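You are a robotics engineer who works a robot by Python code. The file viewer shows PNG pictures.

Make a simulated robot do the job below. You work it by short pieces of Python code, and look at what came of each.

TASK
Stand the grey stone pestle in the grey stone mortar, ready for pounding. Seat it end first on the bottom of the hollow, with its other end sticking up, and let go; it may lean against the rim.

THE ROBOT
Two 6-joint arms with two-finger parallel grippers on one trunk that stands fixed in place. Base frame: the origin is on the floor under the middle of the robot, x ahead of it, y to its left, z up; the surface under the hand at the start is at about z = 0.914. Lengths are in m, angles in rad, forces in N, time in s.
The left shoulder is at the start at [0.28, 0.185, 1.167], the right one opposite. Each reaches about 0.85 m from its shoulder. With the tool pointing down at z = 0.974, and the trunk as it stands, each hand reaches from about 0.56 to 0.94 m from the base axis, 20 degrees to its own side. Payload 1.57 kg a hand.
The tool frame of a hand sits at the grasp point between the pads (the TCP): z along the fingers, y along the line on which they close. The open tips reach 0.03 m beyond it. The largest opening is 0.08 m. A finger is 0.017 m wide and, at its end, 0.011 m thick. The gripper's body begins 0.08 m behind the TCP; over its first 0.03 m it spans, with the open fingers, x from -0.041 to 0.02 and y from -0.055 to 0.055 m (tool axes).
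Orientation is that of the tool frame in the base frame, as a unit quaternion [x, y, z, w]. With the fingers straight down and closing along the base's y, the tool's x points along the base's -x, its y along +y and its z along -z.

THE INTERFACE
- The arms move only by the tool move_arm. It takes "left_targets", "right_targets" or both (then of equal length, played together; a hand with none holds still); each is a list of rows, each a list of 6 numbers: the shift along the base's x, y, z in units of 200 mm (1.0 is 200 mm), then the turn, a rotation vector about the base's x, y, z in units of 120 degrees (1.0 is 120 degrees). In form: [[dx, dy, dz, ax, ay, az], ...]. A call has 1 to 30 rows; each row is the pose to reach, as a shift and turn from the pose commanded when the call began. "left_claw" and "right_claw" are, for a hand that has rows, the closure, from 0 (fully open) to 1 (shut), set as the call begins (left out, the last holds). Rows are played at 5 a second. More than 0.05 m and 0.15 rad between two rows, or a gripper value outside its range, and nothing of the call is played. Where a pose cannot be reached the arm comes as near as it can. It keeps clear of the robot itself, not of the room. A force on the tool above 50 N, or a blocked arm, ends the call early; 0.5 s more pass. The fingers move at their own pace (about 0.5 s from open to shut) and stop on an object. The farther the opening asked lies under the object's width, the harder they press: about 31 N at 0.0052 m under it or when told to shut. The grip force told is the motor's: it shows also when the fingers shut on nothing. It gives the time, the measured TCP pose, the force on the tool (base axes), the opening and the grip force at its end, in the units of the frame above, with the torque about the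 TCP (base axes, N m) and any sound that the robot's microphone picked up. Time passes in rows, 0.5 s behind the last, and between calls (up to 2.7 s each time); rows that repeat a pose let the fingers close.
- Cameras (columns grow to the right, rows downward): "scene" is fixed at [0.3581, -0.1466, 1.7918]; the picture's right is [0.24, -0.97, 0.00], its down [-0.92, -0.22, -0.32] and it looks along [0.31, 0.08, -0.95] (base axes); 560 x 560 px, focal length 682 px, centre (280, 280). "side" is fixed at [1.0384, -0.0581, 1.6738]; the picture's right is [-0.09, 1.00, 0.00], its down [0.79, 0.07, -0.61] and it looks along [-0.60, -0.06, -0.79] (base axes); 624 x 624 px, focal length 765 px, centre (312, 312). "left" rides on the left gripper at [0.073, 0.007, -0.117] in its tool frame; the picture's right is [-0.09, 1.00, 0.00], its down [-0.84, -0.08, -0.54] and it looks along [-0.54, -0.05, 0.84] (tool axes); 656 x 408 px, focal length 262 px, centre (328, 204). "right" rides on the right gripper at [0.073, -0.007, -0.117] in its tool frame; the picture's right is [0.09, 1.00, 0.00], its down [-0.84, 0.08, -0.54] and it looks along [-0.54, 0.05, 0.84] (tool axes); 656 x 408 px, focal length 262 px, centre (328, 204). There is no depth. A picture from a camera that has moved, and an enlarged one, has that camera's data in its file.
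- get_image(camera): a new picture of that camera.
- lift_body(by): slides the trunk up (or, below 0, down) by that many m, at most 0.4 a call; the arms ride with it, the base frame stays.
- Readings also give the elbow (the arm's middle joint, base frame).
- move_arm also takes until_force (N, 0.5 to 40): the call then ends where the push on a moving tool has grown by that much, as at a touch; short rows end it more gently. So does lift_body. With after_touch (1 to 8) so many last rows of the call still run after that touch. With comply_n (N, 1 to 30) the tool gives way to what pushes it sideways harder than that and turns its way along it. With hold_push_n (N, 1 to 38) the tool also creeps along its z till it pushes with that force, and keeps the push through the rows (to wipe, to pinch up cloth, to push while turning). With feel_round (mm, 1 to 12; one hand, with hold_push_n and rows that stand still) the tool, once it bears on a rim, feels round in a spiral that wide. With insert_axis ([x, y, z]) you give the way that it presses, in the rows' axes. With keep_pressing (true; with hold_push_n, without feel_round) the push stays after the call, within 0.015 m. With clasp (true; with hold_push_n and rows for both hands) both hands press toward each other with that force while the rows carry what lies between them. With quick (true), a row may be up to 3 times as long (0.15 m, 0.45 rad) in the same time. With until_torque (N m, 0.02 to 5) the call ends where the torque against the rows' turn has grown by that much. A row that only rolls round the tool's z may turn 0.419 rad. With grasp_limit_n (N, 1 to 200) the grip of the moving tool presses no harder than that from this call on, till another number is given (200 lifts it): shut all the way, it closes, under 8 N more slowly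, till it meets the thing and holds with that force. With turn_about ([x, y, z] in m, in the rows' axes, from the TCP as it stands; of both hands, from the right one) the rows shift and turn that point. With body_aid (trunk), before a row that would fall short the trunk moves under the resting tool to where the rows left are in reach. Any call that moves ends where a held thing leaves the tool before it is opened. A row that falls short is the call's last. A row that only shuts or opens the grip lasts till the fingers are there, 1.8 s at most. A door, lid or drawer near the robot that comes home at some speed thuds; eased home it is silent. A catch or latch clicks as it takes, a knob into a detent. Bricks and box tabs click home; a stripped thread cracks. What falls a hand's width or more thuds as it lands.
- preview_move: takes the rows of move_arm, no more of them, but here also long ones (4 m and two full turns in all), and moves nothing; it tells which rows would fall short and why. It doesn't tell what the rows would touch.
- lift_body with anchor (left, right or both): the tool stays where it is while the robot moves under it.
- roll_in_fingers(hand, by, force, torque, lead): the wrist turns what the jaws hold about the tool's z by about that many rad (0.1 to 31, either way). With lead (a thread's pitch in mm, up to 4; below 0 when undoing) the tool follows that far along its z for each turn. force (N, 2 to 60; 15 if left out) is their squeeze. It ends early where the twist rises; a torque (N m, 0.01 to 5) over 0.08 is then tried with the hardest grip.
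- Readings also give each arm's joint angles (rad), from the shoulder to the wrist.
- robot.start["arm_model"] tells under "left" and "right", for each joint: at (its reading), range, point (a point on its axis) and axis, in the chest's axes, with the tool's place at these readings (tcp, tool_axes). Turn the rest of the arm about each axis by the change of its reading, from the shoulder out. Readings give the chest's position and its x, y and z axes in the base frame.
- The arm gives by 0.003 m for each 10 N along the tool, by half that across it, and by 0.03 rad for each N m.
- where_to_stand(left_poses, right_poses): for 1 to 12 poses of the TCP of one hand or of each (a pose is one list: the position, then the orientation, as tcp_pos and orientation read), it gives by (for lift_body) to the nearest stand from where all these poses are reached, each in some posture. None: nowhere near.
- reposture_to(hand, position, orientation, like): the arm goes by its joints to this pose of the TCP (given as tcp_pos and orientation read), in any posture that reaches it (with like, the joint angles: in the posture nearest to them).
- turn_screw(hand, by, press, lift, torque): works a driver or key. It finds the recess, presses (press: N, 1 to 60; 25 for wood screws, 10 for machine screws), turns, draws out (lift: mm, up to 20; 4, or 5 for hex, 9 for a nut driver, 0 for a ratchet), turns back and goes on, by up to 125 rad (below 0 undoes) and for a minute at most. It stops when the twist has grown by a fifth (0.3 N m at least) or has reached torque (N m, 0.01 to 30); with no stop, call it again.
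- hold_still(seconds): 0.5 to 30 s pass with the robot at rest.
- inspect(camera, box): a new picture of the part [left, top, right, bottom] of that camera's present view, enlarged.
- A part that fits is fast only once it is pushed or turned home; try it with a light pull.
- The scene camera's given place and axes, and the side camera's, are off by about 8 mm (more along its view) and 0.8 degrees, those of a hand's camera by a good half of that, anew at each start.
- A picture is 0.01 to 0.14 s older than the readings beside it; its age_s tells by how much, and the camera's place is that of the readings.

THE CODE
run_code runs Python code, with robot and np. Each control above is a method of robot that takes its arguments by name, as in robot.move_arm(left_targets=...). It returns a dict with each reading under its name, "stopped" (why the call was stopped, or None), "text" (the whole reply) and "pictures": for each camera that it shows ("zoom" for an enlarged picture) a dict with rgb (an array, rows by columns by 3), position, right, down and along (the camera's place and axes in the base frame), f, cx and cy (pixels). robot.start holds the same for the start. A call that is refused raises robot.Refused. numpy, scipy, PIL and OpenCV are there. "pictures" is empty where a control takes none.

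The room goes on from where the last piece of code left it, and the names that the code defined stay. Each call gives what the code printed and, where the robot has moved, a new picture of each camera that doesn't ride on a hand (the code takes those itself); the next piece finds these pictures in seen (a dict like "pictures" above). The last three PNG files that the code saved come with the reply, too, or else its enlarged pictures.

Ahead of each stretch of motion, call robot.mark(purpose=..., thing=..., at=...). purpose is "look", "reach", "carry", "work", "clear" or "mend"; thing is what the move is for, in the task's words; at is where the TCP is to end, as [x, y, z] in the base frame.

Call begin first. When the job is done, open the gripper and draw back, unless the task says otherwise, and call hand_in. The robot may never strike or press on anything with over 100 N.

Request:
begin()

```text
The code runs in /workdir/runs/start0.
time: 0.0
left_tcp_pos: [0.5955, 0.1116, 1.1979]
left_orientation: [0.0, 1.0, 0.0, 0.001]
left_wrist_force: [0.2, -0.4, -0.8]
left_ft_torque: [0.0, -0.03, -0.02]
left_grip_width: 0.0801
left_finger_force: 0.1
left_joint angles: [-0.222, 0.01, 0.0, 1.93, 0.0, 1.203, 0.222]
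left_elbow: [0.3166, 0.1768, 1.4955]
right_tcp_pos: [0.5278, -0.3038, 1.2409]
right_orientation: [0.0, 1.0, 0.0, 0.0]
right_wrist_force: [0.1, 0.6, 0.1]
right_ft_torque: [-0.03, 0.0, 0.01]
right_grip_width: 0.0799
right_finger_force: 0.0
right_joint angles: [0.445, -0.159, 0.0, 1.96, 0.0, 1.34, -0.445]
right_elbow: [0.265, -0.1798, 1.4987]
trunk travel left (down, up): [-0.762, 0.228]
chest position: [0.2792, 0.0003, 1.1665]
chest axes: [[1.0, -0.0004, -0.0001], [0.0004, 1.0, 0.0], [0.0001, 0.0, 1.0]]
at 0 s; pictures: scene, side
```

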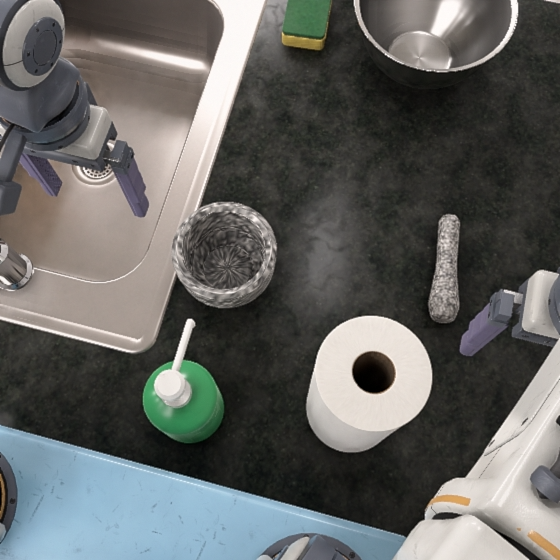

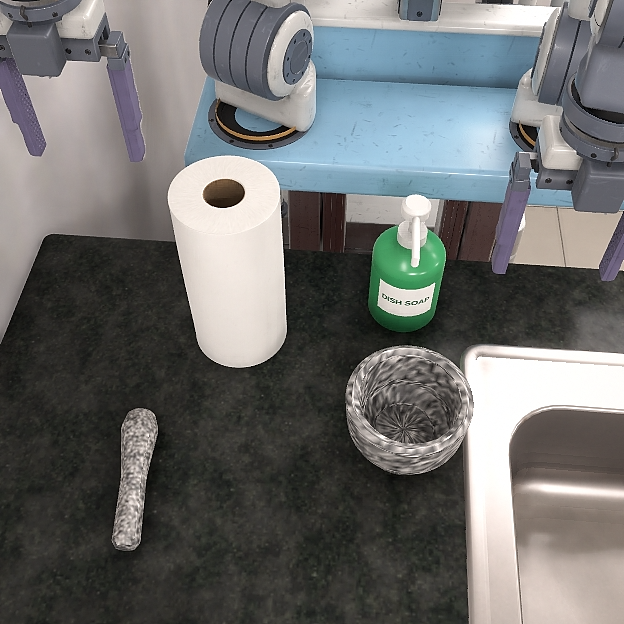

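```python
print(robot.start.keys())
print(robot.start['arm_model'])
P=robot.start['pictures']
for k in P: print(k,{a:b for a,b in P[k].items() if a!='rgb'})
from PIL import Image
z1=robot.inspect(camera='scene',box=[380,200,510,330]); 
z2=robot.inspect(camera='side',box=[55,400,215,560]);
z3=robot.inspect(camera='side',box=[330,330,490,490]);
for i,z in enumerate([z1,z2,z3]):
    Image.fromarray(z['pictures']['zoom']['rgb']).save(f'z{i}.png'); print({a:b for a,b in z['pictures']['zoom'].items() if a!='rgb'}, z['pictures']['zoom']['rgb'].shape)
```

```text
dict_keys(['stopped', 'text', 'time', 'left_tcp_pos', 'left_orientation', 'left_wrist_force', 'left_ft_torque', 'left_grip_width', 'left_finger_force', 'left_joint angles', 'left_elbow', 'right_tcp_pos', 'right_orientation', 'right_wrist_force', 'right_ft_torque', 'right_grip_width', 'right_finger_force', 'right_joint angles', 'right_elbow', 'trunk travel left (down, up)', 'chest position', 'chest axes', 'pictures', 'arm_model'])
{'left': {'at': [-0.22183, 0.0096, 0.0, 1.92964, 0.0007, 1.20218, 0.22166], 'range': [[-1.95477, 1.95477], [-0.31416, 2.70526], [0.0, 0.0], [0.03491, 2.56563], [-2.86234, 2.86234], [-2.00713, 2.00713], [-3.00197, 3.00197]], 'point': [[-0.0001, 0.185, -0.0999], [-0.0001, 0.185, 0.0001], [0.0008, 0.1848, 0.0987], [0.0376, 0.1765, 0.3284], [0.1349, 0.1546, 0.3279], [0.3153, 0.1139, 0.2565], [0.3153, 0.1139, 0.1865]], 'axis': [[-0.0001, 0.0, 1.0], [0.2199, 0.9755, 0.0], [0.0, 0.0, 0.0], [0.2199, 0.9755, 0.0], [-0.9101, 0.2052, 0.3601], [0.2197, 0.9756, -0.0006], [-0.0001, 0.0007, 1.0]], 'slides': [False, False, False, False, False, False, False], 'tcp': [0.3153, 0.1138, 0.0315], 'tool_axes': [[-1.0, -0.0001, -0.0001], [-0.0001, 1.0, -0.0007], [0.0001, -0.0007, -1.0]]}, 'right': {'at': [0.44523, -0.15952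, 0.0, 1.96088, 0.0, 1.34024, -0.44558], 'range': [[-1.95477, 1.95477], [-0.31416, 2.70526], [0.0, 0.0], [0.03491, 2.56563], [-2.86234, 2.86234], [-2.00713, 2.00713], [-3.00197, 3.00197]], 'point': [[-0.0001, -0.185, -0.0999], [-0.0001, -0.185, 0.0001], [-0.0142, -0.1782, 0.0974], [-0.0156, -0.1776, 0.3302], [0.0737, -0.2202, 0.3434], [0.2478, -0.3033, 0.2982], [0.2478, -0.3033, 0.2282]], 'axis': [[0.0001, 0.0, -1.0], [0.4307, 0.9025, 0.0], [0.0, 0.0, 0.0], [0.4307, 0.9025, 0.0], [0.8786, -0.4193, -0.2285], [0.4307, 0.9025, 0.0], [0.0, 0.0, -1.0]], 'slides': [False, False, False, False, False, False, False], 'tcp': [0.2478, -0.3033, 0.0732], 'tool_axes': [[-1.0, -0.0002, 0.0], [-0.0002, 1.0, 0.0], [0.0, 0.0, -1.0]]}}
scene {'position': array([ 0.3581, -0.1466,  1.7918]), 'right': array([ 0.2366, -0.9716,  0.    ]), 'down': array([-0.9198, -0.224 , -0.3223]), 'along': array([ 0.3131,  0.0762, -0.9467]), 'f': 681.8, 'cx': 280.0, 'cy': 280.0, 'age_s': 0.105}
right {'position': array([ 0.4554, -0.3097,  1.3576]), 'right': array([-9.100e-02,  9.959e-01, -9.000e-04]), 'down': array([0.8369, 0.077 , 0.5419]), 'along': array([ 0.5398,  0.0486, -0.8405]), 'f': 261.9, 'cx': 328.0, 'cy': 204.0, 'age_s': 0.032}
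left {'position': array([0.5214, 0.1206, 1.3154]), 'right': array([ 9.290e-02,  9.957e-01, -2.000e-04]), 'down': array([ 0.8364, -0.0779,  0.5426]), 'along': array([ 0.5402, -0.0506, -0.84  ]), 'f': 261.9, 'cx': 328.0, 'cy': 204.0, 'age_s': 0.03}
side {'position': array([ 1.0384, -0.0581,  1.6738]), 'right': array([-0.0905,  0.9959,  0.    ]), 'down': array([ 0.7911,  0.0719, -0.6074]), 'along': array([-0.6049, -0.055 , -0.7944]), 'f': 764.9, 'cx': 312.0, 'cy': 312.0, 'age_s': 0.1}
{'position': array([ 0.3581, -0.1466,  1.7918]), 'right': array([ 0.2366, -0.9716,  0.    ]), 'down': array([-0.9198, -0.224 , -0.3223]), 'along': array([ 0.3131,  0.0762, -0.9467]), 'f': 2937.0, 'cx': -430.8, 'cy': 344.6, 'age_s': 0.105} (560, 560, 3)
{'position': array([ 1.0384, -0.0581,  1.6738]), 'right': array([-0.0905,  0.9959,  0.    ]), 'down': array([ 0.7911,  0.0719, -0.6074]), 'along': array([-0.6049, -0.055 , -0.7944]), 'f': 2983.1, 'cx': 1002.3, 'cy': -343.2, 'age_s': 0.1} (624, 624, 3)
{'position': array([ 1.0384, -0.0581,  1.6738]), 'right': array([-0.0905,  0.9959,  0.    ]), 'down': array([ 0.7911,  0.0719, -0.6074]), 'along': array([-0.6049, -0.055 , -0.7944]), 'f': 2983.1, 'cx': -70.2, 'cy': -70.2, 'age_s': 0.1} (624, 624, 3)
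at 0 s; pictures: z0.png, z1.png, z2.png
```

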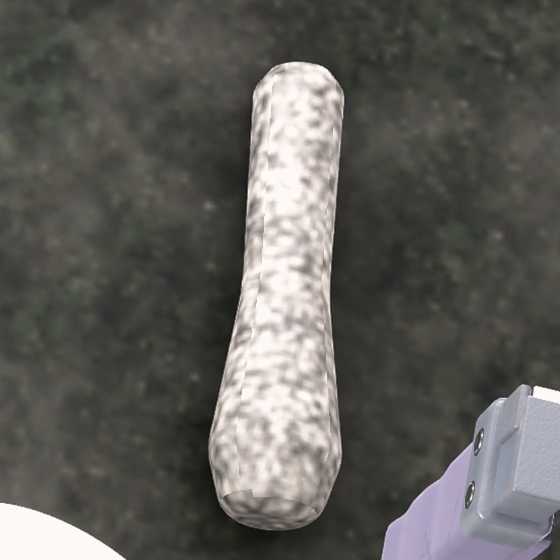

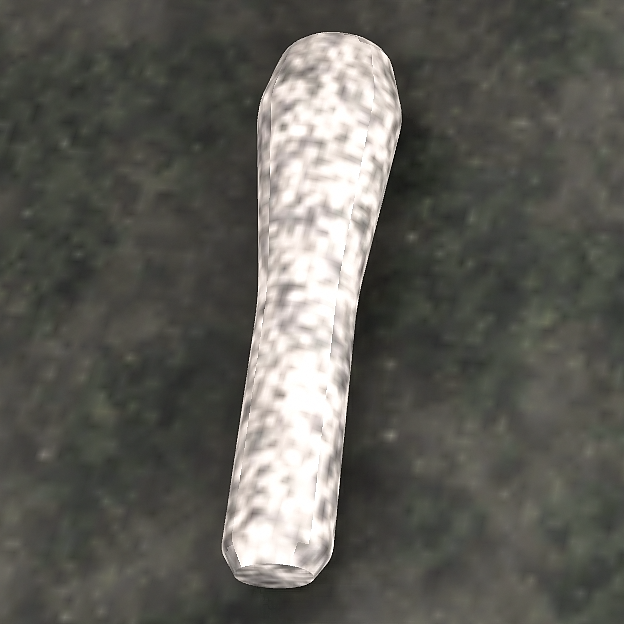

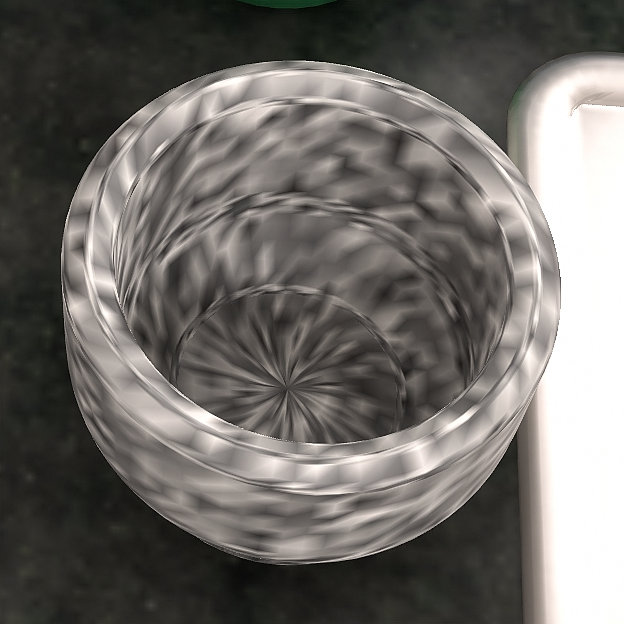

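```python
z4=robot.inspect(camera='scene',box=[160,190,290,320])
Image.fromarray(z4['pictures']['zoom']['rgb']).save('z3.png')
r0=robot.get_image(camera='right'); l0=robot.get_image(camera='left')
Image.fromarray(r0['pictures']['right']['rgb']).resize((1312,816),Image.LANCZOS).save('r0.png')
Image.fromarray(l0['pictures']['left']['rgb']).resize((1312,816),Image.LANCZOS).save('l0.png')
```

```text
at 0 s; pictures: z3.png, r0.png, l0.png
```

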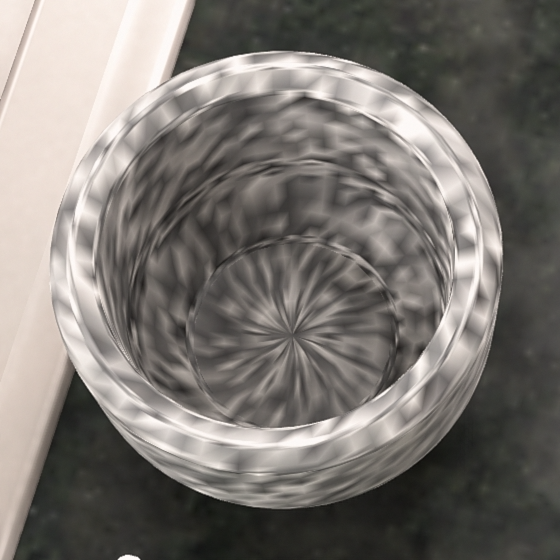

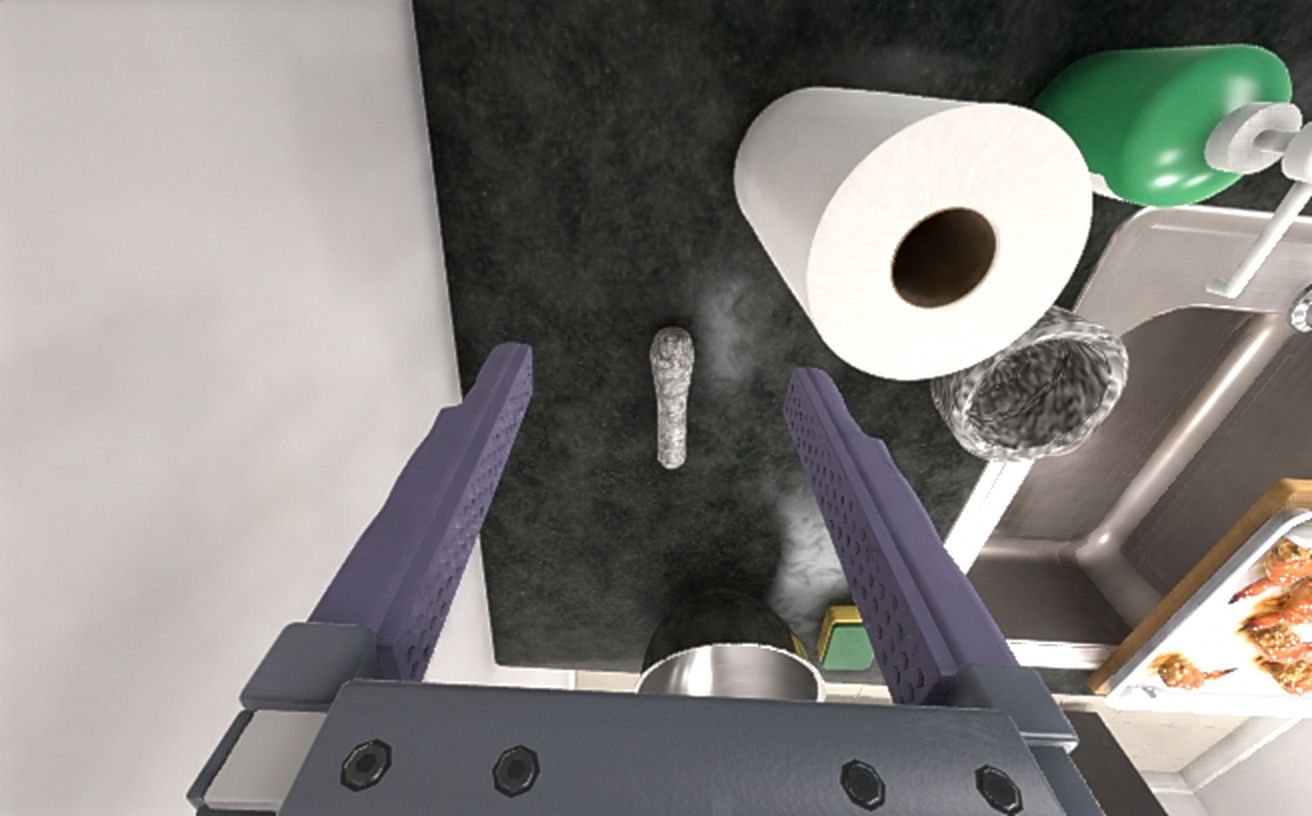

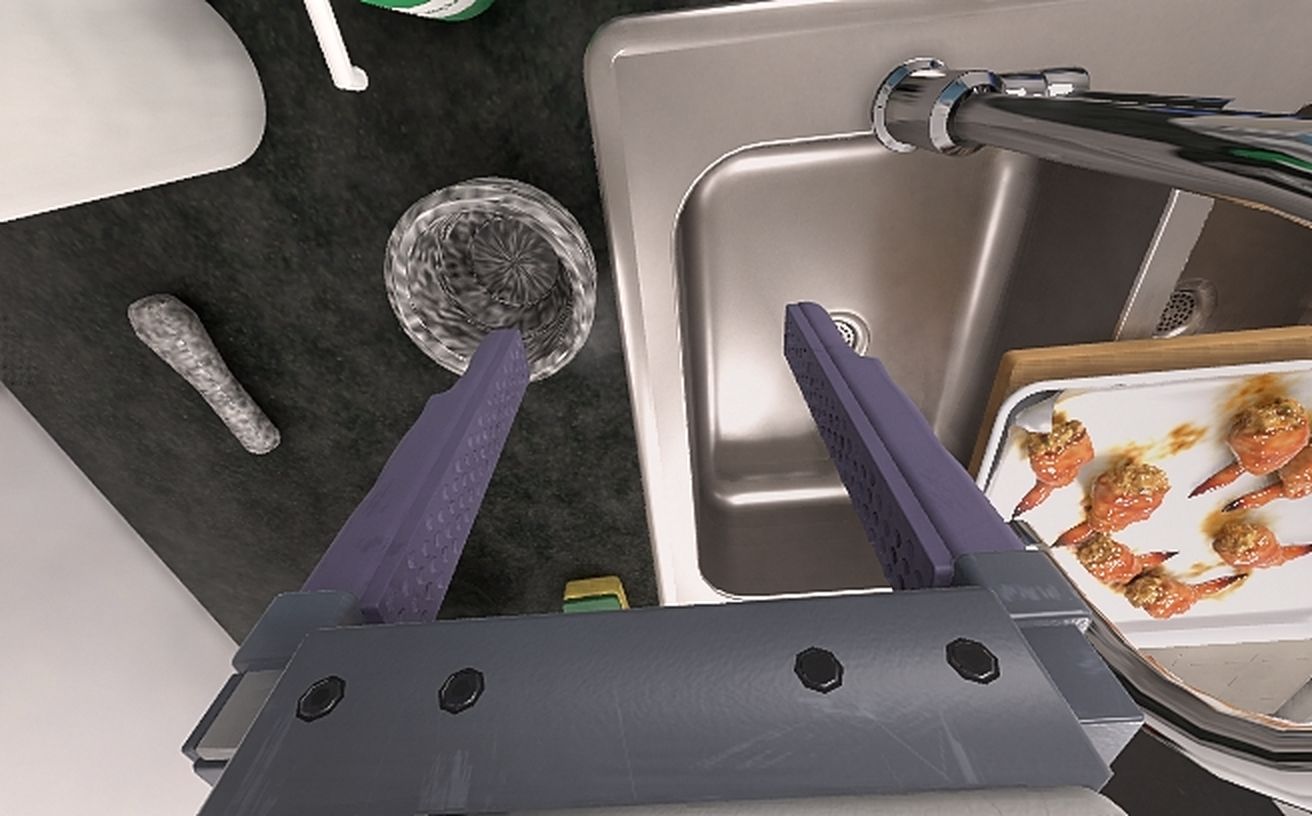

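```python
from scipy.spatial.transform import Rotation as R
def ray(c,u,v):
    d=c['along']+c['right']*(u-c['cx'])/c['f']+c['down']*(v-c['cy'])/c['f']
    return np.array(c['position']),d/np.linalg.norm(d)
def atz(c,u,v,z):
    o,d=ray(c,u,v); return o+d*(z-o[2])/d[2]
def tri(obs):
    A=np.zeros((3,3));b=np.zeros(3)
    for c,u,v in obs:
        o,d=ray(c,u,v); M=np.eye(3)-np.outer(d,d);A+=M;b+=M@o
    p=np.linalg.solve(A,b)
    return p,[round(float(np.linalg.norm(np.cross(p-ray(c,u,v)[0],ray(c,u,v)[1]))),4) for c,u,v in obs]
def proj(c,p):
    q=np.array(p)-c['position']; z=q@c['along']
    return np.array([c['cx']+c['f']*(q@c['right'])/z,c['cy']+c['f']*(q@c['down'])/z])
np.set_printoptions(precision=4,suppress=True)
Z1,Z2,Z3,Z4=[z['pictures']['zoom'] for z in (z1,z2,z3,z4)]
RC=r0['pictures']['right'];LC=l0['pictures']['left'];SC=P['scene'];SD=P['side']
print('mortar bottom',tri([(Z3,288,388),(Z4,293,336),(LC,514/2,263/2)]))
print('mortar bottom',tri([(Z3,288,388),(Z4,293,336)]))
print('mortar rim c',tri([(Z3,312,270),(Z4,275,258),(LC,490/2,280/2),(RC,1047/2,395/2)]))
print('mortar rim c',tri([(Z3,312,270),(Z4,275,258)]))
print('head',tri([(Z1,275,456),(Z2,330,112),(RC,672/2,352/2),(LC,163/2,323/2)]))
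print('tail',tri([(Z1,298,97),(Z2,278,545),(RC,671/2,458/2),(LC,260/2,437/2)]))
for c,uv1,uv2 in [(Z1,(275,456),(298,97)),(Z2,(330,112),(278,545)),(RC,(336,176),(335.5,229)),(LC,(81.5,161.5),(130,218.5))]:
    print(atz(c,*uv1,0.934),atz(c,*uv2,0.929))
print('roll top',tri([(SC,373,372),(SD,223,193),(RC,944/2,257/2)]))
print('soap top',tri([(SC,170,385),(SD,416,205)]))
print('soap spout',tri([(SC,191,323),(SD,415,264),(LC,175,39)]))
print('wall',atz(RC,414/2,0,.914),atz(RC,496/2,663/2,.914),atz(SD,47,235,.914),atz(SD,0,345,.914))
print('bowl',atz(SC,420,52,.92), tri([(SC,440,71),(RC,730/2,645/2)]))
```

```text
mortar bottom (array([0.6334, 0.0012, 0.9395]), [0.0046, 0.0105, 0.0068])
mortar bottom (array([ 0.6363, -0.0025,  0.9499]), [0.0061, 0.0061])
mortar rim c (array([0.6319, 0.0033, 1.0089]), [0.0014, 0.0125, 0.0146, 0.0083])
mortar rim c (array([ 0.6369, -0.0021,  1.0133]), [0.0058, 0.0058])
head (array([ 0.6557, -0.2825,  0.94  ]), [0.0112, 0.0025, 0.0088, 0.0074])
tail (array([ 0.7756, -0.2704,  0.9341]), [0.0123, 0.0034, 0.0104, 0.0103])
[ 0.6578 -0.2949  0.934 ] [ 0.7797 -0.2836  0.929 ]
[ 0.6516 -0.282   0.934 ] [ 0.7731 -0.2684  0.929 ]
[ 0.6664 -0.2763  0.934 ] [ 0.7907 -0.2638  0.929 ]
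[ 0.6517 -0.2802  0.934 ] [ 0.7677 -0.2648  0.929 ]
roll top (array([ 0.5035, -0.1967,  1.1547]), [0.0064, 0.0037, 0.0038])
soap top (array([ 0.4504, -0.0049,  1.0997]), [0.0038, 0.0038])
soap spout (array([ 0.5173, -0.0014,  1.0789]), [0.0085, 0.0031, 0.0063])
wall [ 0.4308 -0.4754  0.914 ] [ 1.2058 -0.4776  0.914 ] [ 0.3616 -0.4801  0.914 ] [ 0.5441 -0.4823  0.914 ]
bowl [ 1.0536 -0.1969  0.92  ] (array([ 0.9015, -0.2086,  1.0723]), [0.0106, 0.0106])
at 0 s; pictures: none, as the robot has not moved
```

```python
def zoom(cam,box,name=None):
    z=robot.inspect(camera=cam,box=box)['pictures']['zoom']
    if name: Image.fromarray(z['rgb']).save(name)
    return z
A1=zoom('side',[0,30,170,200]);A2=zoom('side',[464,150,624,310])
A3=zoom('scene',[10,110,170,270]);A4=zoom('scene',[440,260,560,380])
def tile(zs,name):
    h=max(z['rgb'].shape[0] for z in zs)
    im=np.concatenate([np.pad(z['rgb'],((0,h-z['rgb'].shape[0]),(0,0),(0,0))) for z in zs],1); Image.fromarray(im).save(name); print([z['rgb'].shape for z in zs])
tile([A1,A2],'a.png');tile([A3,A4],'b.png')
A5=zoom('right',[270,157,402,239]);A6=zoom('left',[30,140,175,230])
tile([A5,A6],'c.png')
```

```text
[(624, 624, 3), (624, 624, 3)]
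[(560, 560, 3), (560, 560, 3)]
[(408, 656, 3), (408, 656, 3)]
at 0 s; pictures: a.png, b.png, c.png
```

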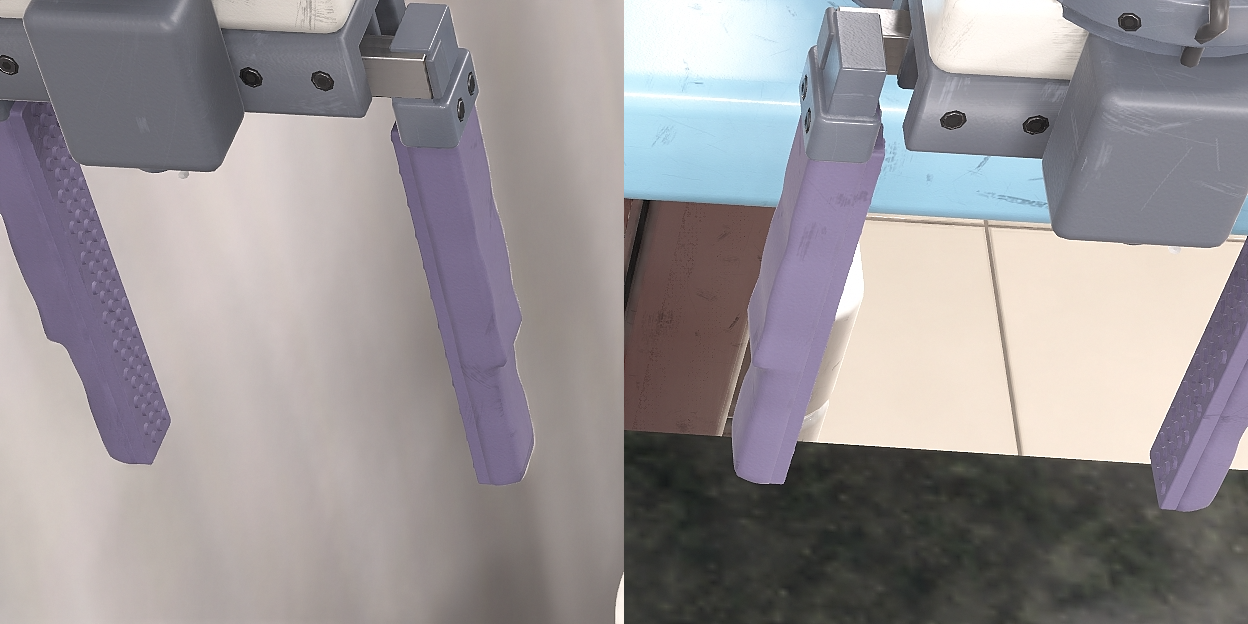

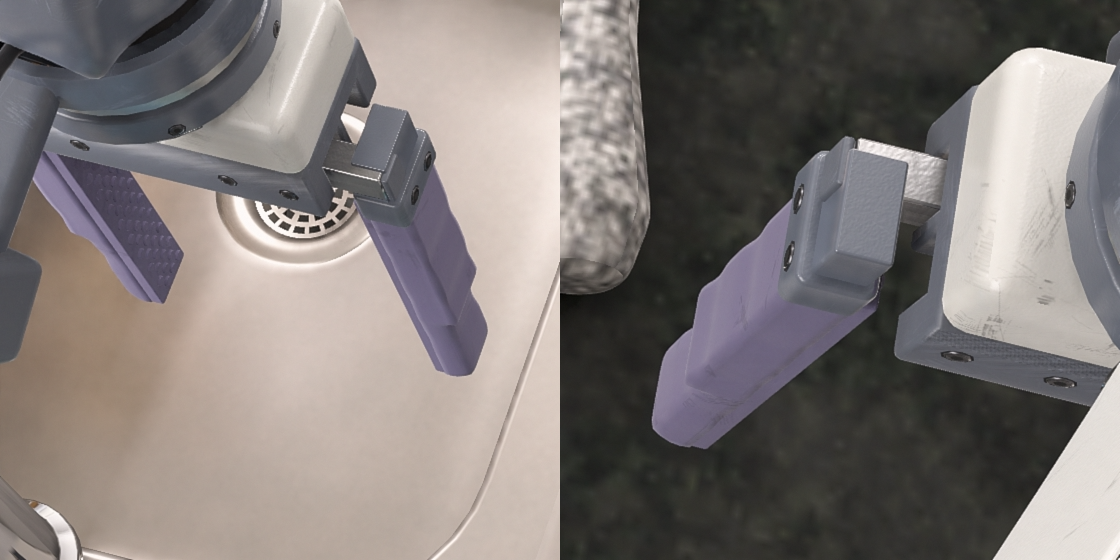

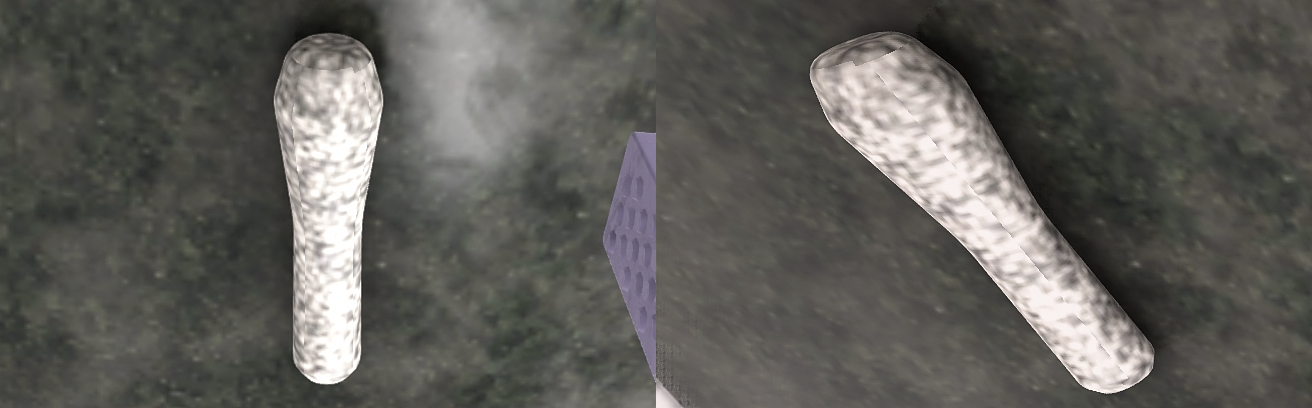

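```python
import cv2
def ortho(c,x0,x1,y0,y1,z=0.914,s=0.001):
    xs=np.arange(x0,x1,s);ys=np.arange(y0,y1,s)
    X,Y=np.meshgrid(xs,ys,indexing='ij')
    Q=np.stack([X,Y,np.full_like(X,z)],-1)-c['position']
    d=Q@c['along'];u=c['cx']+c['f']*(Q@c['right'])/d-.5;v=c['cy']+c['f']*(Q@c['down'])/d-.5
    return cv2.remap(c['rgb'],u.astype('f4'),v.astype('f4'),cv2.INTER_LINEAR)
def mosaic(cam,base,n=2):
    H,W=base['rgb'].shape[:2]
    rows=[]
    for j in range(n):
        rows.append(np.concatenate([zoom(cam,[W*i//n,H*j//n,W*(i+1)//n,H*(j+1)//n])['rgb'] for i in range(n)],1))
    c=dict(base);c['rgb']=np.concatenate(rows,0);c['f']=base['f']*n;c['cx']=base['cx']*n;c['cy']=base['cy']*n
    return c
M={'scene':mosaic('scene',SC),'side':mosaic('side',SD),'right':mosaic('right',RC),'left':mosaic('left',LC)}
ext=(0.36,1.0,-0.48,0.08)
O={k:ortho(M[k],*ext) for k in M}
im=np.concatenate([np.concatenate([O['scene'],O['side']],1),np.concatenate([O['right'],O['left']],1)],0)
Image.fromarray(np.clip(im.astype(float)*2,0,255).astype('u1')).save('o.png')
```

```text
at 0 s; pictures: o.png
```

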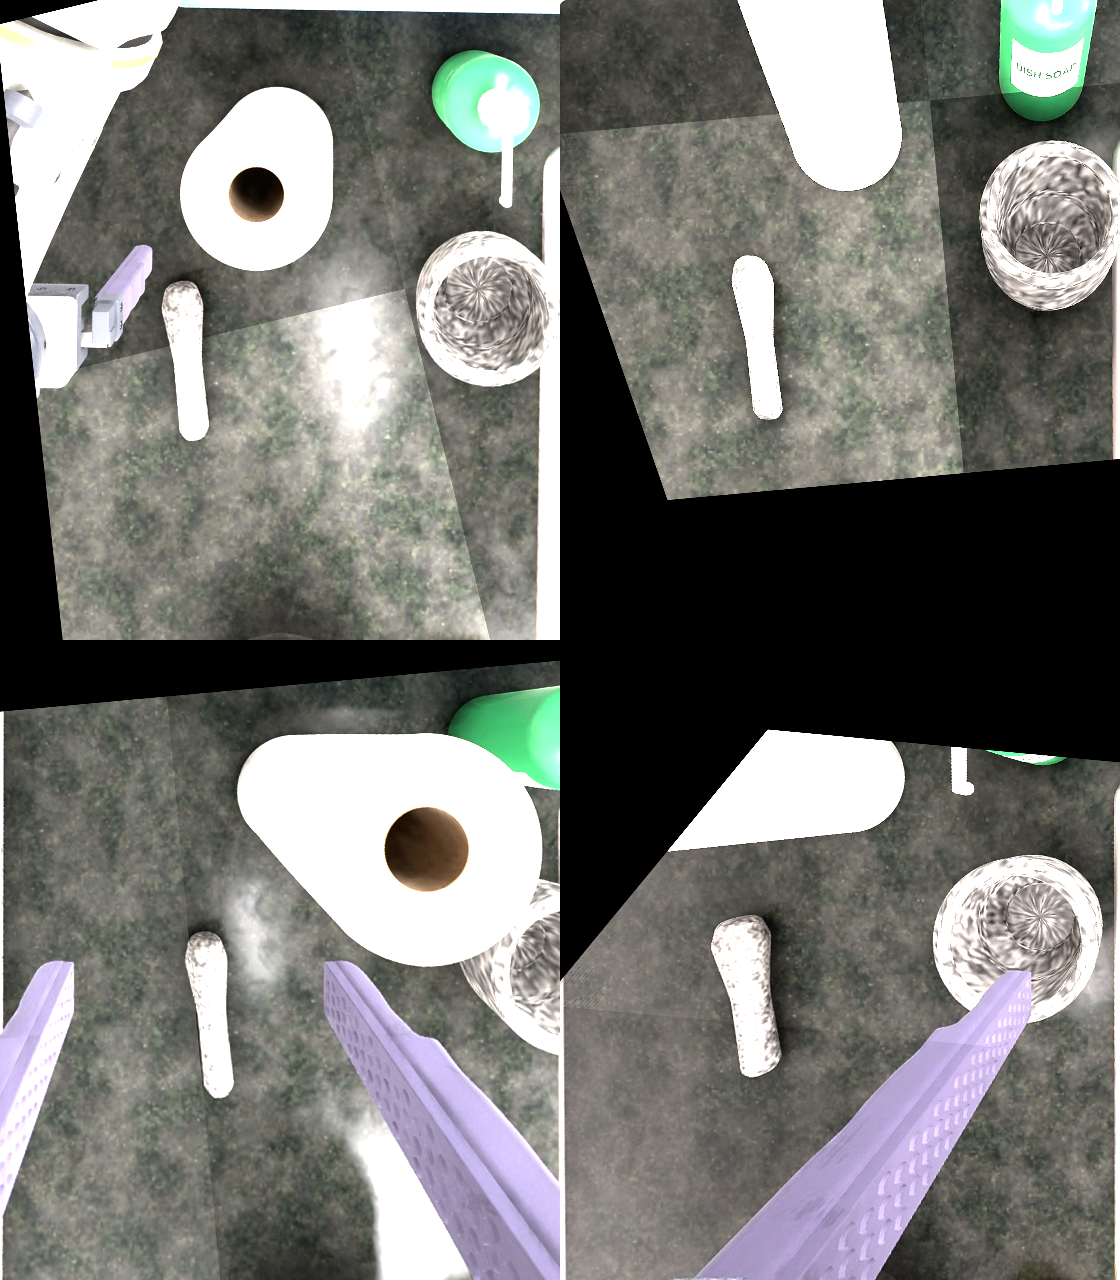

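```python
from scipy.optimize import least_squares
import itertools
def hp(im):
    g=np.log(im.astype('f4').mean(2)+5)
    return cv2.GaussianBlur(g,(0,0),1.0)-cv2.GaussianBlur(g,(0,0),7)
def matches(ca,cb,ext,w=22,s=28,step=30,thr=0.6):
    oa,ob=ortho(ca,*ext),ortho(cb,*ext);a,b=hp(oa),hp(ob);out=[]
    for i in range(w+s,a.shape[0]-w-s,step):
        for j in range(w+s,a.shape[1]-w-s,step):
            t=a[i-w:i+w+1,j-w:j+w+1]
            if t.std()>0.11 or t.std()<0.005 or abs(t).max()>0.45: continue
            r=cv2.matchTemplate(b[i-w-s:i+w+s+1,j-w-s:j+w+s+1],t,cv2.TM_CCOEFF_NORMED)
            _,mx,_,(u,v)=cv2.minMaxLoc(r)
            if mx<thr or u in(0,2*s) or v in (0,2*s): continue
            du=.5*(r[v,u-1]-r[v,u+1])/(r[v,u-1]-2*r[v,u]+r[v,u+1]);dv=.5*(r[v-1,u]-r[v+1,u])/(r[v-1,u]-2*r[v,u]+r[v+1,u])
            pa=np.array([ext[0]+i*.001,ext[2]+j*.001,.914]);pb=pa+np.array([v+dv-s,u+du-s,0])*.001
            out.append((proj(ca,pa),proj(cb,pb)))
    return out
MT={}
for a,b in itertools.combinations(M,2):
    MT[a,b]=matches(M[a],M[b],ext);print(a,b,len(MT[a,b]))
names=list(M)
def corr(c,x):
    c=dict(c);r=R.from_rotvec(x[3:6])
    c['position']=c['position']+x[:3]
    for k in('right','down','along'):c[k]=r.apply(c[k])
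    c['f']=c['f']*(1+x[6])
    return c
S=robot.start
def tool(h,p,S=S): return np.array(S[h+'_tcp_pos'])+R.from_quat(S[h+'_orientation']).apply(p)
hw=.0075
known=[('side',A1,(152,464),'right',(-1,-1)),('side',A1,(171,420),'right',(1,-1)),('side',A1,(479,484),'right',(-1,1)),
('side',A2,(784-624,484),'left',(-1,-1)),('side',A2,(1160-624,509),'left',(-1,1)),('side',A2,(1150-624,457),'left',(1,1)),
('scene',A3,(165,303),'left',(1,1)),('scene',A3,(184,253),'left',(-1,1)),('scene',A3,(437,371),'left',(1,-1)),('scene',A4,(706-560,448),'right',(1,1)),
('right',RC,(531/2,346/2),'right',(1,-1)),('right',RC,(533/2,384/2),'right',(-1,-1)),('right',RC,(794/2,368/2),'right',(1,1)),('right',RC,(783/2,409/2),'right',(-1,1)),
('left',LC,(519/2,329/2),'left',(1,-1)),('left',LC,(530/2,372/2),'left',(-1,-1)),('left',LC,(786/2,305/2),'left',(1,1)),('left',LC,(784/2,349/2),'left',(-1,1))]
def atzv(c,uv,z):
    d=c['along']+np.outer((uv[:,0]-c['cx'])/c['f'],c['right'])+np.outer((uv[:,1]-c['cy'])/c['f'],c['down'])
    return c['position']+d*((z-c['position'][2])/d[:,2])[:,None]
def res(x,verbose=False):
    X={n:x[7*i:7*i+7] for i,n in enumerate(names)};z=.914+x[28];hw=.0075+x[29];tl=.03+x[30];hy=.04+x[31];r=[]
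    for n in names:
        s=1 if n in('scene','side') else .6
        r+=list(X[n]/np.array([.006*s]*3+[.009*s]*3+[.005]))
    r+=[x[28]/.003,x[29]/.002,x[30]/.001,x[31]/.001]
    for (a,b),m in MT.items():
        if not m: continue
        m=np.array(m);e=(atzv(corr(M[a],X[a]),m[:,0],z)-atzv(corr(M[b],X[b]),m[:,1],z))[:,:2]
        r+=list(e.ravel()/.0007)
        if verbose:print(a,b,np.median(abs(e),0))
    for n,c,uv,h,sg in known:
        p=tool(h,[sg[0]*hw,sg[1]*hy,tl]);o,d=ray(corr(c,X[n]),*uv);e=np.cross(p-o,d);r+=list(e/.001)
        if verbose:print(n,h,sg,round(np.linalg.norm(e),4))
    obs=[(corr(Z3,X['side']),288,388),(corr(Z4,X['scene']),293,336),(corr(LC,X['left']),257,131.5)]
    p,e=tri(obs)
    for ob in obs:
        o,d=ray(*ob);r+=list(np.cross(p-o,d)/.001)
    if verbose:print(p,e)
    return np.array(r)
sol=least_squares(res,np.zeros(32),loss='soft_l1',x_scale=.005)
res(sol.x,True);X={n:sol.x[7*i:7*i+7] for i,n in enumerate(names)};print(X,sol.x[28:])
```

```text
scene side 45
scene right 61
scene left 57
side right 65
side left 45
right left 52
scene side [0.0002 0.0002]
scene right [0.0001 0.0001]
scene left [0.0001 0.0001]
side right [0.0001 0.0001]
side left [0.0002 0.0002]
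right left [0.0001 0.0002]
side right (-1, -1) 0.0009
side right (1, -1) 0.0004
side right (-1, 1) 0.001
side left (-1, -1) 0.0006
side left (-1, 1) 0.0005
side left (1, 1) 0.0003
scene left (1, 1) 0.0003
scene left (-1, 1) 0.0009
scene left (1, -1) 0.0006
scene right (1, 1) 0.0005
right right (1, -1) 0.0005
right right (-1, -1) 0.0015
right right (1, 1) 0.001
right right (-1, 1) 0.001
left left (1, -1) 0.0009
left left (-1, -1) 0.0009
left left (1, 1) 0.0009
left left (-1, 1) 0.0007
[0.6334 0.0061 0.9402] [0.0003, 0.0001, 0.0003]
{'scene': array([-0.0032,  0.0086, -0.0083,  0.0013, -0.0019,  0.017 ,  0.0013]), 'side': array([-0.0012,  0.0016, -0.0084, -0.0012,  0.001 , -0.0032, -0.0064]), 'right': array([-0.0088, -0.0032, -0.001 ,  0.0032,  0.0038,  0.0013,  0.0021]), 'left': array([ 0.0045, -0.0033, -0.    ,  0.0061, -0.0031, -0.0003, -0.0079])} [ 0.0023  0.0002 -0.0001  0.0006]
at 0 s; pictures: none, as the robot has not moved
```

```python
cZ1,cZ4,cSC=[corr(c,X['scene']) for c in(Z1,Z4,SC)];cZ2,cZ3,cSD=[corr(c,X['side']) for c in(Z2,Z3,SD)]
cA5,cRC=corr(A5,X['right']),corr(RC,X['right']);cA6,cLC=corr(A6,X['left']),corr(LC,X['left'])
print('head widest',tri([(cZ1,275,456),(cZ2,330,116),(cA5,328.5,100),(cA6,896-656,98)]))
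print('head face',tri([(cZ1,269,511),(cA5,328,52),(cA6,862-656,52)]))
print('tail ring',tri([(cZ1,298,97),(cZ2,278,545),(cA5,327,358),(cA6,1114-656,363)]))
def circfit(obs,x0):
    def f(x):
        return np.concatenate([np.linalg.norm(atzv(c,np.array(uv,float),x[2])[:,:2]-x[:2],axis=1)-x[3] for c,uv in obs])
    s=least_squares(f,x0);return s.x,abs(s.fun).max()
print('inner rim',circfit([(cZ3,[(112,250),(300,98),(514,280),(320,443),(170,385),(460,392)]),(cZ4,[(94,255),(280,90),(455,262),(270,427)])],[.633,.006,1.0,.05]))
print('outer rim',circfit([(cZ3,[(62,260),(300,61),(561,290),(320,494)]),(cZ4,[(51,265),(280,51),(502,262),(275,476)])],[.633,.006,1.0,.06]))
print('floor',circfit([(cZ3,[(175,370),(280,287),(404,390),(360,312),(205,317)]),(cZ4,[(187,335),(295,238),(399,330),(215,402)])],[.633,.006,.94,.03]))
print('mid',circfit([(cZ3,[(290,198),(135,285),(467,340),(400,232),(200,218)]),(cZ4,[(290,162),(133,290),(444,290),(390,197),(190,198)])],[.633,.006,.97,.04]))
print('roll top',tri([(cSC,373,372),(cSD,223,193),(cRC,944/2,257/2)]))
print('soap top',tri([(cSC,170,385),(cSD,416,205)]))
print('soap spout',tri([(cSC,191,323),(cSD,415,264),(cLC,175,39)]))
print('wall',atz(cRC,414/2,0,.916),atz(cRC,496/2,663/2,.916))
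print('bowl rim',circfit([(cSC,[(356,5),(372,45),(440,71),(495,55),(517,10)]),(cRC,[(319,345),(340,329),(365,322),(395,328),(412,346)])],[1.04,-.2,1.02,.1]))
```

```text
head widest (array([ 0.6559, -0.278 ,  0.9355]), [0.0005, 0.0002, 0.0007, 0.0003])
head face (array([ 0.6385, -0.2798,  0.9347]), [0.0002, 0.0002, 0.0004])
tail ring (array([ 0.7756, -0.265 ,  0.9312]), [0.0001, 0.0002, 0.0009, 0.0008])
inner rim (array([0.6336, 0.0062, 1.0065, 0.0514]), np.float64(0.0007804607881657585))
outer rim (array([0.6335, 0.006 , 1.0047, 0.0644]), np.float64(0.00038408209424591055))
floor (array([0.6337, 0.0065, 0.9407, 0.0318]), np.float64(0.0008936391090684226))
mid (array([0.6337, 0.0061, 0.9649, 0.0464]), np.float64(0.0007200946940191036))
roll top (array([ 0.4996, -0.1909,  1.1443]), [0.0005, 0.0012, 0.0012])
soap top (array([0.4466, 0.0023, 1.0917]), [0.0001, 0.0001])
soap spout (array([0.5178, 0.0028, 1.0787]), [0.0006, 0.0008, 0.001])
wall [ 0.4212 -0.4757  0.916 ] [ 1.1834 -0.4754  0.916 ]
bowl rim (array([ 1.0291, -0.1758,  1.0409,  0.1061]), np.float64(0.003720602308734125))
at 0 s; pictures: none, as the robot has not moved
```

```python
am=robot.start['arm_model']['right'];chest=np.array(S['chest position'])
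def fk(q,chest=chest):
    Rm=np.eye(3);t=np.zeros(3);pts=[]
    for i in range(7):
        p=np.array(am['point'][i]);a=np.array(am['axis'][i])
        pts.append(Rm@p+t+chest)
        if np.linalg.norm(a)<.5: continue
        r=R.from_rotvec(a/np.linalg.norm(a)*(q[i]-am['at'][i])).as_matrix()
        t=t+Rm@(p-r@p);Rm=Rm@r
    return Rm@np.array(am['tcp'])+t+chest,R.from_matrix(Rm@np.array(am['tool_axes']).T),np.array(pts)
def ik(p,r,q0):
    def f(q):
        a,b,_=fk(q);return np.r_[a-p,0.3*(b*r.inv()).as_rotvec(),q[2]]
    return least_squares(f,q0).x
DOWN=R.from_quat([0,1,0,0])
def ori(yaw,tilt): # tilt>0: fingers point back (toward -x before yaw)
    return R.from_euler('z',yaw,degrees=True)*R.from_euler('y',tilt,degrees=True)*DOWN
face=np.array([0.6385,-0.2799,0.9357]);tail=np.array([0.7756,-0.265,0.9305]);ax=(tail-face)/np.linalg.norm(tail-face)
yaw0=np.degrees(np.arctan2(ax[1],ax[0]));slope=np.degrees(np.arcsin(-ax[2]));print(yaw0,slope)
mort=np.array([0.6336,0.0062,0.9405])
def droll(p):
    return np.hypot(max(np.hypot(p[0]-.4996,p[1]+.191)-.056,0),max(p[2]-1.146,0))
def dbowl(p):
    return np.hypot(max(np.hypot(p[0]-1.029,p[1]+.176)-.108,0),max(p[2]-1.043,0))
def clear(q):
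    p,r,pts=fk(q)
    seg=[pts[4]+(pts[5]-pts[4])*t for t in np.linspace(0,1,12)]+[p+r.apply([0,0,-t]) for t in np.linspace(.08,.225,8)]
    cam=p+r.apply([.073,-.007,-.117])
    return dict(roll=round(min(map(droll,seg)),3),bowl=round(min(map(dbowl,seg)),3),camroll=round(droll(cam),3))
q0=np.array(S['right_joint angles'])
for al in(30,35,40):
    rg=ori(yaw0,al);zt=rg.apply([0,0,1]);g=face+ax*.105
    low=.03*np.cos(np.radians(al))+.0085*np.sin(np.radians(al))
    back=(.916+.002+low-g[2])/-zt[2];pg=g-zt*back
    qg=ik(pg,rg,q0);print(al,'grasp',pg,back,qg,clear(qg))
    ft=rg.inv().apply(face-pg)
    for yw in(80,95,110,125):
        rp=ori(yw,al-90-slope);pp=mort-rp.apply(ft);qp=ik(pp,rp,q0);print('   ',yw,pp,qp,clear(qp),round(np.degrees((rp*rg.inv()).magnitude())))
```

```text
6.202550003531499 2.1593998260113967
30 grasp [ 0.7523 -0.2675  0.9482] 0.019037700426367248 [ 0.1202  1.1895 -0.      0.8973 -0.1135  1.5671 -0.1985] {'roll': np.float64(0.171), 'bowl': np.float64(0.114), 'camroll': np.float64(0.207)}
    80 [ 0.6307 -0.0104  1.0544] [ 0.0678  0.5466 -0.      2.3075  1.5229  1.0764 -2.8157] {'roll': np.float64(0.044), 'bowl': np.float64(0.317), 'camroll': np.float64(0.066)} 113
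    95 [ 0.6351 -0.0106  1.0544] [ 0.0642  0.6313  0.      2.0893  1.2273  1.19   -2.6915] {'roll': np.float64(0.095), 'bowl': np.float64(0.288), 'camroll': np.float64(0.105)} 121
    110 [ 0.6394 -0.0096  1.0544] [ 0.0276  0.7269 -0.      1.8605  1.0049  1.3429 -2.6153] {'roll': np.float64(0.136), 'bowl': np.float64(0.244), 'camroll': np.float64(0.145)} 129
    125 [ 0.6433 -0.0076  1.0544] [-0.0297  0.8293 -0.      1.6259  0.8333  1.5172 -2.5826] {'roll': np.float64(0.166), 'bowl': np.float64(0.201), 'camroll': np.float64(0.184)} 139
35 grasp [ 0.7537 -0.2674  0.9474] 0.019173889917622255 [ 0.1135  1.305  -0.      0.6878 -0.1285  1.7466 -0.2054] {'roll': np.float64(0.165), 'bowl': np.float64(0.097), 'camroll': np.float64(0.219)}
    80 [ 0.6308 -0.0097  1.0559] [ 0.0347  0.4908  0.      2.3022  1.4807  0.9888 -2.7248] {'roll': np.float64(0.051), 'bowl': np.float64(0.319), 'camroll': np.float64(0.066)} 113
    95 [ 0.635  -0.0098  1.0559] [ 0.036   0.5796 -0.      2.0948  1.1872  1.1179 -2.6214] {'roll': np.float64(0.096), 'bowl': np.float64(0.293), 'camroll': np.float64(0.105)} 121
    110 [ 0.6391 -0.0089  1.0559] [ 0.0043  0.6765 -0.      1.8768  0.9678  1.2768 -2.5665] {'roll': np.float64(0.137), 'bowl': np.float64(0.255), 'camroll': np.float64(0.145)} 129
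    125 [ 0.6428 -0.007   1.0559] [-0.0485  0.7778  0.      1.6541  0.7979  1.4511 -2.5531] {'roll': np.float64(0.167), 'bowl': np.float64(0.217), 'camroll': np.float64(0.184)} 139
40 grasp [ 0.7551 -0.2672  0.9464] 0.019191312192522812 [ 0.1075  1.5395  0.      0.2289 -0.1561  2.0532 -0.2396] {'roll': np.float64(0.153), 'bowl': np.float64(0.081), 'camroll': np.float64(0.23)}
    80 [ 0.631  -0.0087  1.0573] [-0.0033  0.4415 -0.      2.2908  1.4227  0.9042 -2.6199] {'roll': np.float64(0.062), 'bowl': np.float64(0.321), 'camroll': np.float64(0.067)} 113
    95 [ 0.6349 -0.0089  1.0573] [ 0.0031  0.5322 -0.      2.0963  1.1381  1.0478 -2.5421] {'roll': np.float64(0.1), 'bowl': np.float64(0.298), 'camroll': np.float64(0.105)} 121
    110 [ 0.6388 -0.008   1.0573] [-0.0232  0.6287 -0.      1.8912  0.9258  1.2118 -2.5114] {'roll': np.float64(0.138), 'bowl': np.float64(0.266), 'camroll': np.float64(0.145)} 129
    125 [ 0.6423 -0.0062  1.0573] [-0.0708  0.7278 -0.      1.682   0.7604  1.3847 -2.519 ] {'roll': np.float64(0.167), 'bowl': np.float64(0.234), 'camroll': np.float64(0.184)} 139
at 0 s; pictures: none, as the robot has not moved
```

```python
al=32;rg=ori(yaw0,al);zt=rg.apply([0,0,1]);g=face+ax*.105
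low=.03*np.cos(np.radians(al))+.0085*np.sin(np.radians(al))
back=(.916+.002+low-g[2])/-zt[2];pg=g-zt*back;pre=pg-zt*.07
cmd=[np.array(S['right_tcp_pos']),R.from_quat(S['right_orientation'])]
def rows(poses):
    return [[float(v) for v in np.r_[(p-cmd[0])/.2,(r*cmd[1].inv()).as_rotvec()/np.radians(120)]] for p,r in poses]
def bez(pts,t):
    pts=[np.array(p,float) for p in pts]
    while len(pts)>1: pts=[a+(b-a)*t for a,b in zip(pts,pts[1:])]
    return pts[0]
def sl(a,b,t): return R.from_rotvec((b*a.inv()).as_rotvec()*t)*a
def ease(t): return t*t*(3-2*t)
def steps(poses):
    ps=[tuple(cmd)]+poses
    return max(np.linalg.norm(a[0]-b[0]) for a,b in zip(ps,ps[1:])),max((a[1]*b[1].inv()).magnitude() for a,b in zip(ps,ps[1:]))
def show(o):
    print({k:o[k] for k in o if k.startswith('right') or k in('stopped','time','chest position') or 'sound' in k})
def go(poses,**kw):
    o=robot.move_arm(right_targets=rows(poses),**kw)
    if o['stopped']: cmd[:]=[np.array(o['right_tcp_pos']),R.from_quat(o['right_orientation'])]
    else: cmd[:]=list(poses[-1])
    show(o);return o
n=15
path=[(bez([cmd[0],[.68,-.30,1.225],pre-zt*.08,pre],ease(t)),sl(cmd[1],rg,ease(t))) for t in np.arange(1,n+1)/n]
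print(pg,pre,steps(path));q=q0
for p,r in path:
    q=ik(p,r,q);print(p,q,clear(q))
print(robot.preview_move(right_targets=rows(path+[(pg,rg)]))['text'])
```

```text
[ 0.7529 -0.2675  0.9479] [ 0.7898 -0.2635  1.0073] (np.float64(0.04441438572104358), 0.05677884694879929)
[ 0.5336 -0.3036  1.2402] [ 0.4345 -0.1364 -0.      1.937  -0.0034  1.3473 -0.4352] {'roll': np.float64(0.185), 'bowl': np.float64(0.489), 'camroll': np.float64(0.223)}
[ 0.55   -0.303   1.2377] [ 0.4026 -0.0789  0.      1.8887 -0.0123  1.3562 -0.4051] {'roll': np.float64(0.184), 'bowl': np.float64(0.473), 'camroll': np.float64(0.22)}
[ 0.5751 -0.3015  1.2318] [ 0.3592  0.0107 -0.      1.8126 -0.0241  1.3715 -0.3649] {'roll': np.float64(0.184), 'bowl': np.float64(0.448), 'camroll': np.float64(0.216)}
[ 0.6068 -0.2988  1.2213] [ 0.3118  0.1274 -0.      1.7111 -0.0364  1.3945 -0.3224] {'roll': np.float64(0.185), 'bowl': np.float64(0.414), 'camroll': np.float64(0.21)}
[ 0.6427 -0.2948  1.2053] [ 0.2659  0.2658  0.      1.5852 -0.0478  1.4277 -0.2834] {'roll': np.float64(0.19), 'bowl': np.float64(0.373), 'camroll': np.float64(0.205)}
[ 0.68   -0.2895  1.1837] [ 0.2247  0.4203 -0.      1.4352 -0.0576  1.4745 -0.2511] {'roll': np.float64(0.2), 'bowl': np.float64(0.328), 'camroll': np.float64(0.202)}
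[ 0.7155 -0.2836  1.1577] [ 0.1897  0.5851 -0.      1.2621 -0.0659  1.5374 -0.2273] {'roll': np.float64(0.216), 'bowl': np.float64(0.28), 'camroll': np.float64(0.204)}
[ 0.7464 -0.2775  1.1291] [ 0.1614  0.755   0.      1.0674 -0.0734  1.6178 -0.2124] {'roll': np.float64(0.235), 'bowl': np.float64(0.234), 'camroll': np.float64(0.212)}
[ 0.7706 -0.272   1.1   ] [ 0.1396  0.9259 -0.      0.8528 -0.0811  1.7158 -0.2063] {'roll': np.float64(0.232), 'bowl': np.float64(0.193), 'camroll': np.float64(0.223)}
[ 0.7868 -0.2677  1.0728] [ 0.124   1.0987 -0.      0.6124 -0.0901  1.8345 -0.209 ] {'roll': np.float64(0.208), 'bowl': np.float64(0.158), 'camroll': np.float64(0.234)}
[ 0.7951 -0.2648  1.0494] [ 0.1137  1.3276 -0.      0.2289 -0.1048  2.033  -0.2278] {'roll': np.float64(0.178), 'bowl': np.float64(0.134), 'camroll': np.float64(0.241)}
[ 0.7968 -0.2634  1.0309] [ 0.1076  1.3632 -0.      0.2289 -0.1124  2.0266 -0.2299] {'roll': np.float64(0.172), 'bowl': np.float64(0.123), 'camroll': np.float64(0.239)}
[ 0.7945 -0.2631  1.0178] [ 0.1048  1.3892  0.      0.2289 -0.1193  2.0277 -0.2338] {'roll': np.float64(0.168), 'bowl': np.float64(0.118), 'camroll': np.float64(0.238)}
[ 0.7913 -0.2633  1.0099] [ 0.104   1.4052 -0.      0.2289 -0.1243  2.0313 -0.2375] {'roll': np.float64(0.165), 'bowl': np.float64(0.115), 'camroll': np.float64(0.237)}
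[ 0.7898 -0.2635  1.0073] [ 0.1039  1.4108  0.      0.2289 -0.1262  2.0332 -0.239 ] {'roll': np.float64(0.165), 'bowl': np.float64(0.114), 'camroll': np.float64(0.237)}
right hand would fall short: row 12, 13, 14, 15 (row 12: joint 5 at its end (1 is at the shoulder); short by 0.014 m and 0.035 rad; another posture of the arm reaches the last pose; with body_aid the robot looks for a place from which the rows are in reach)
at 0 s; pictures: scene, side
```

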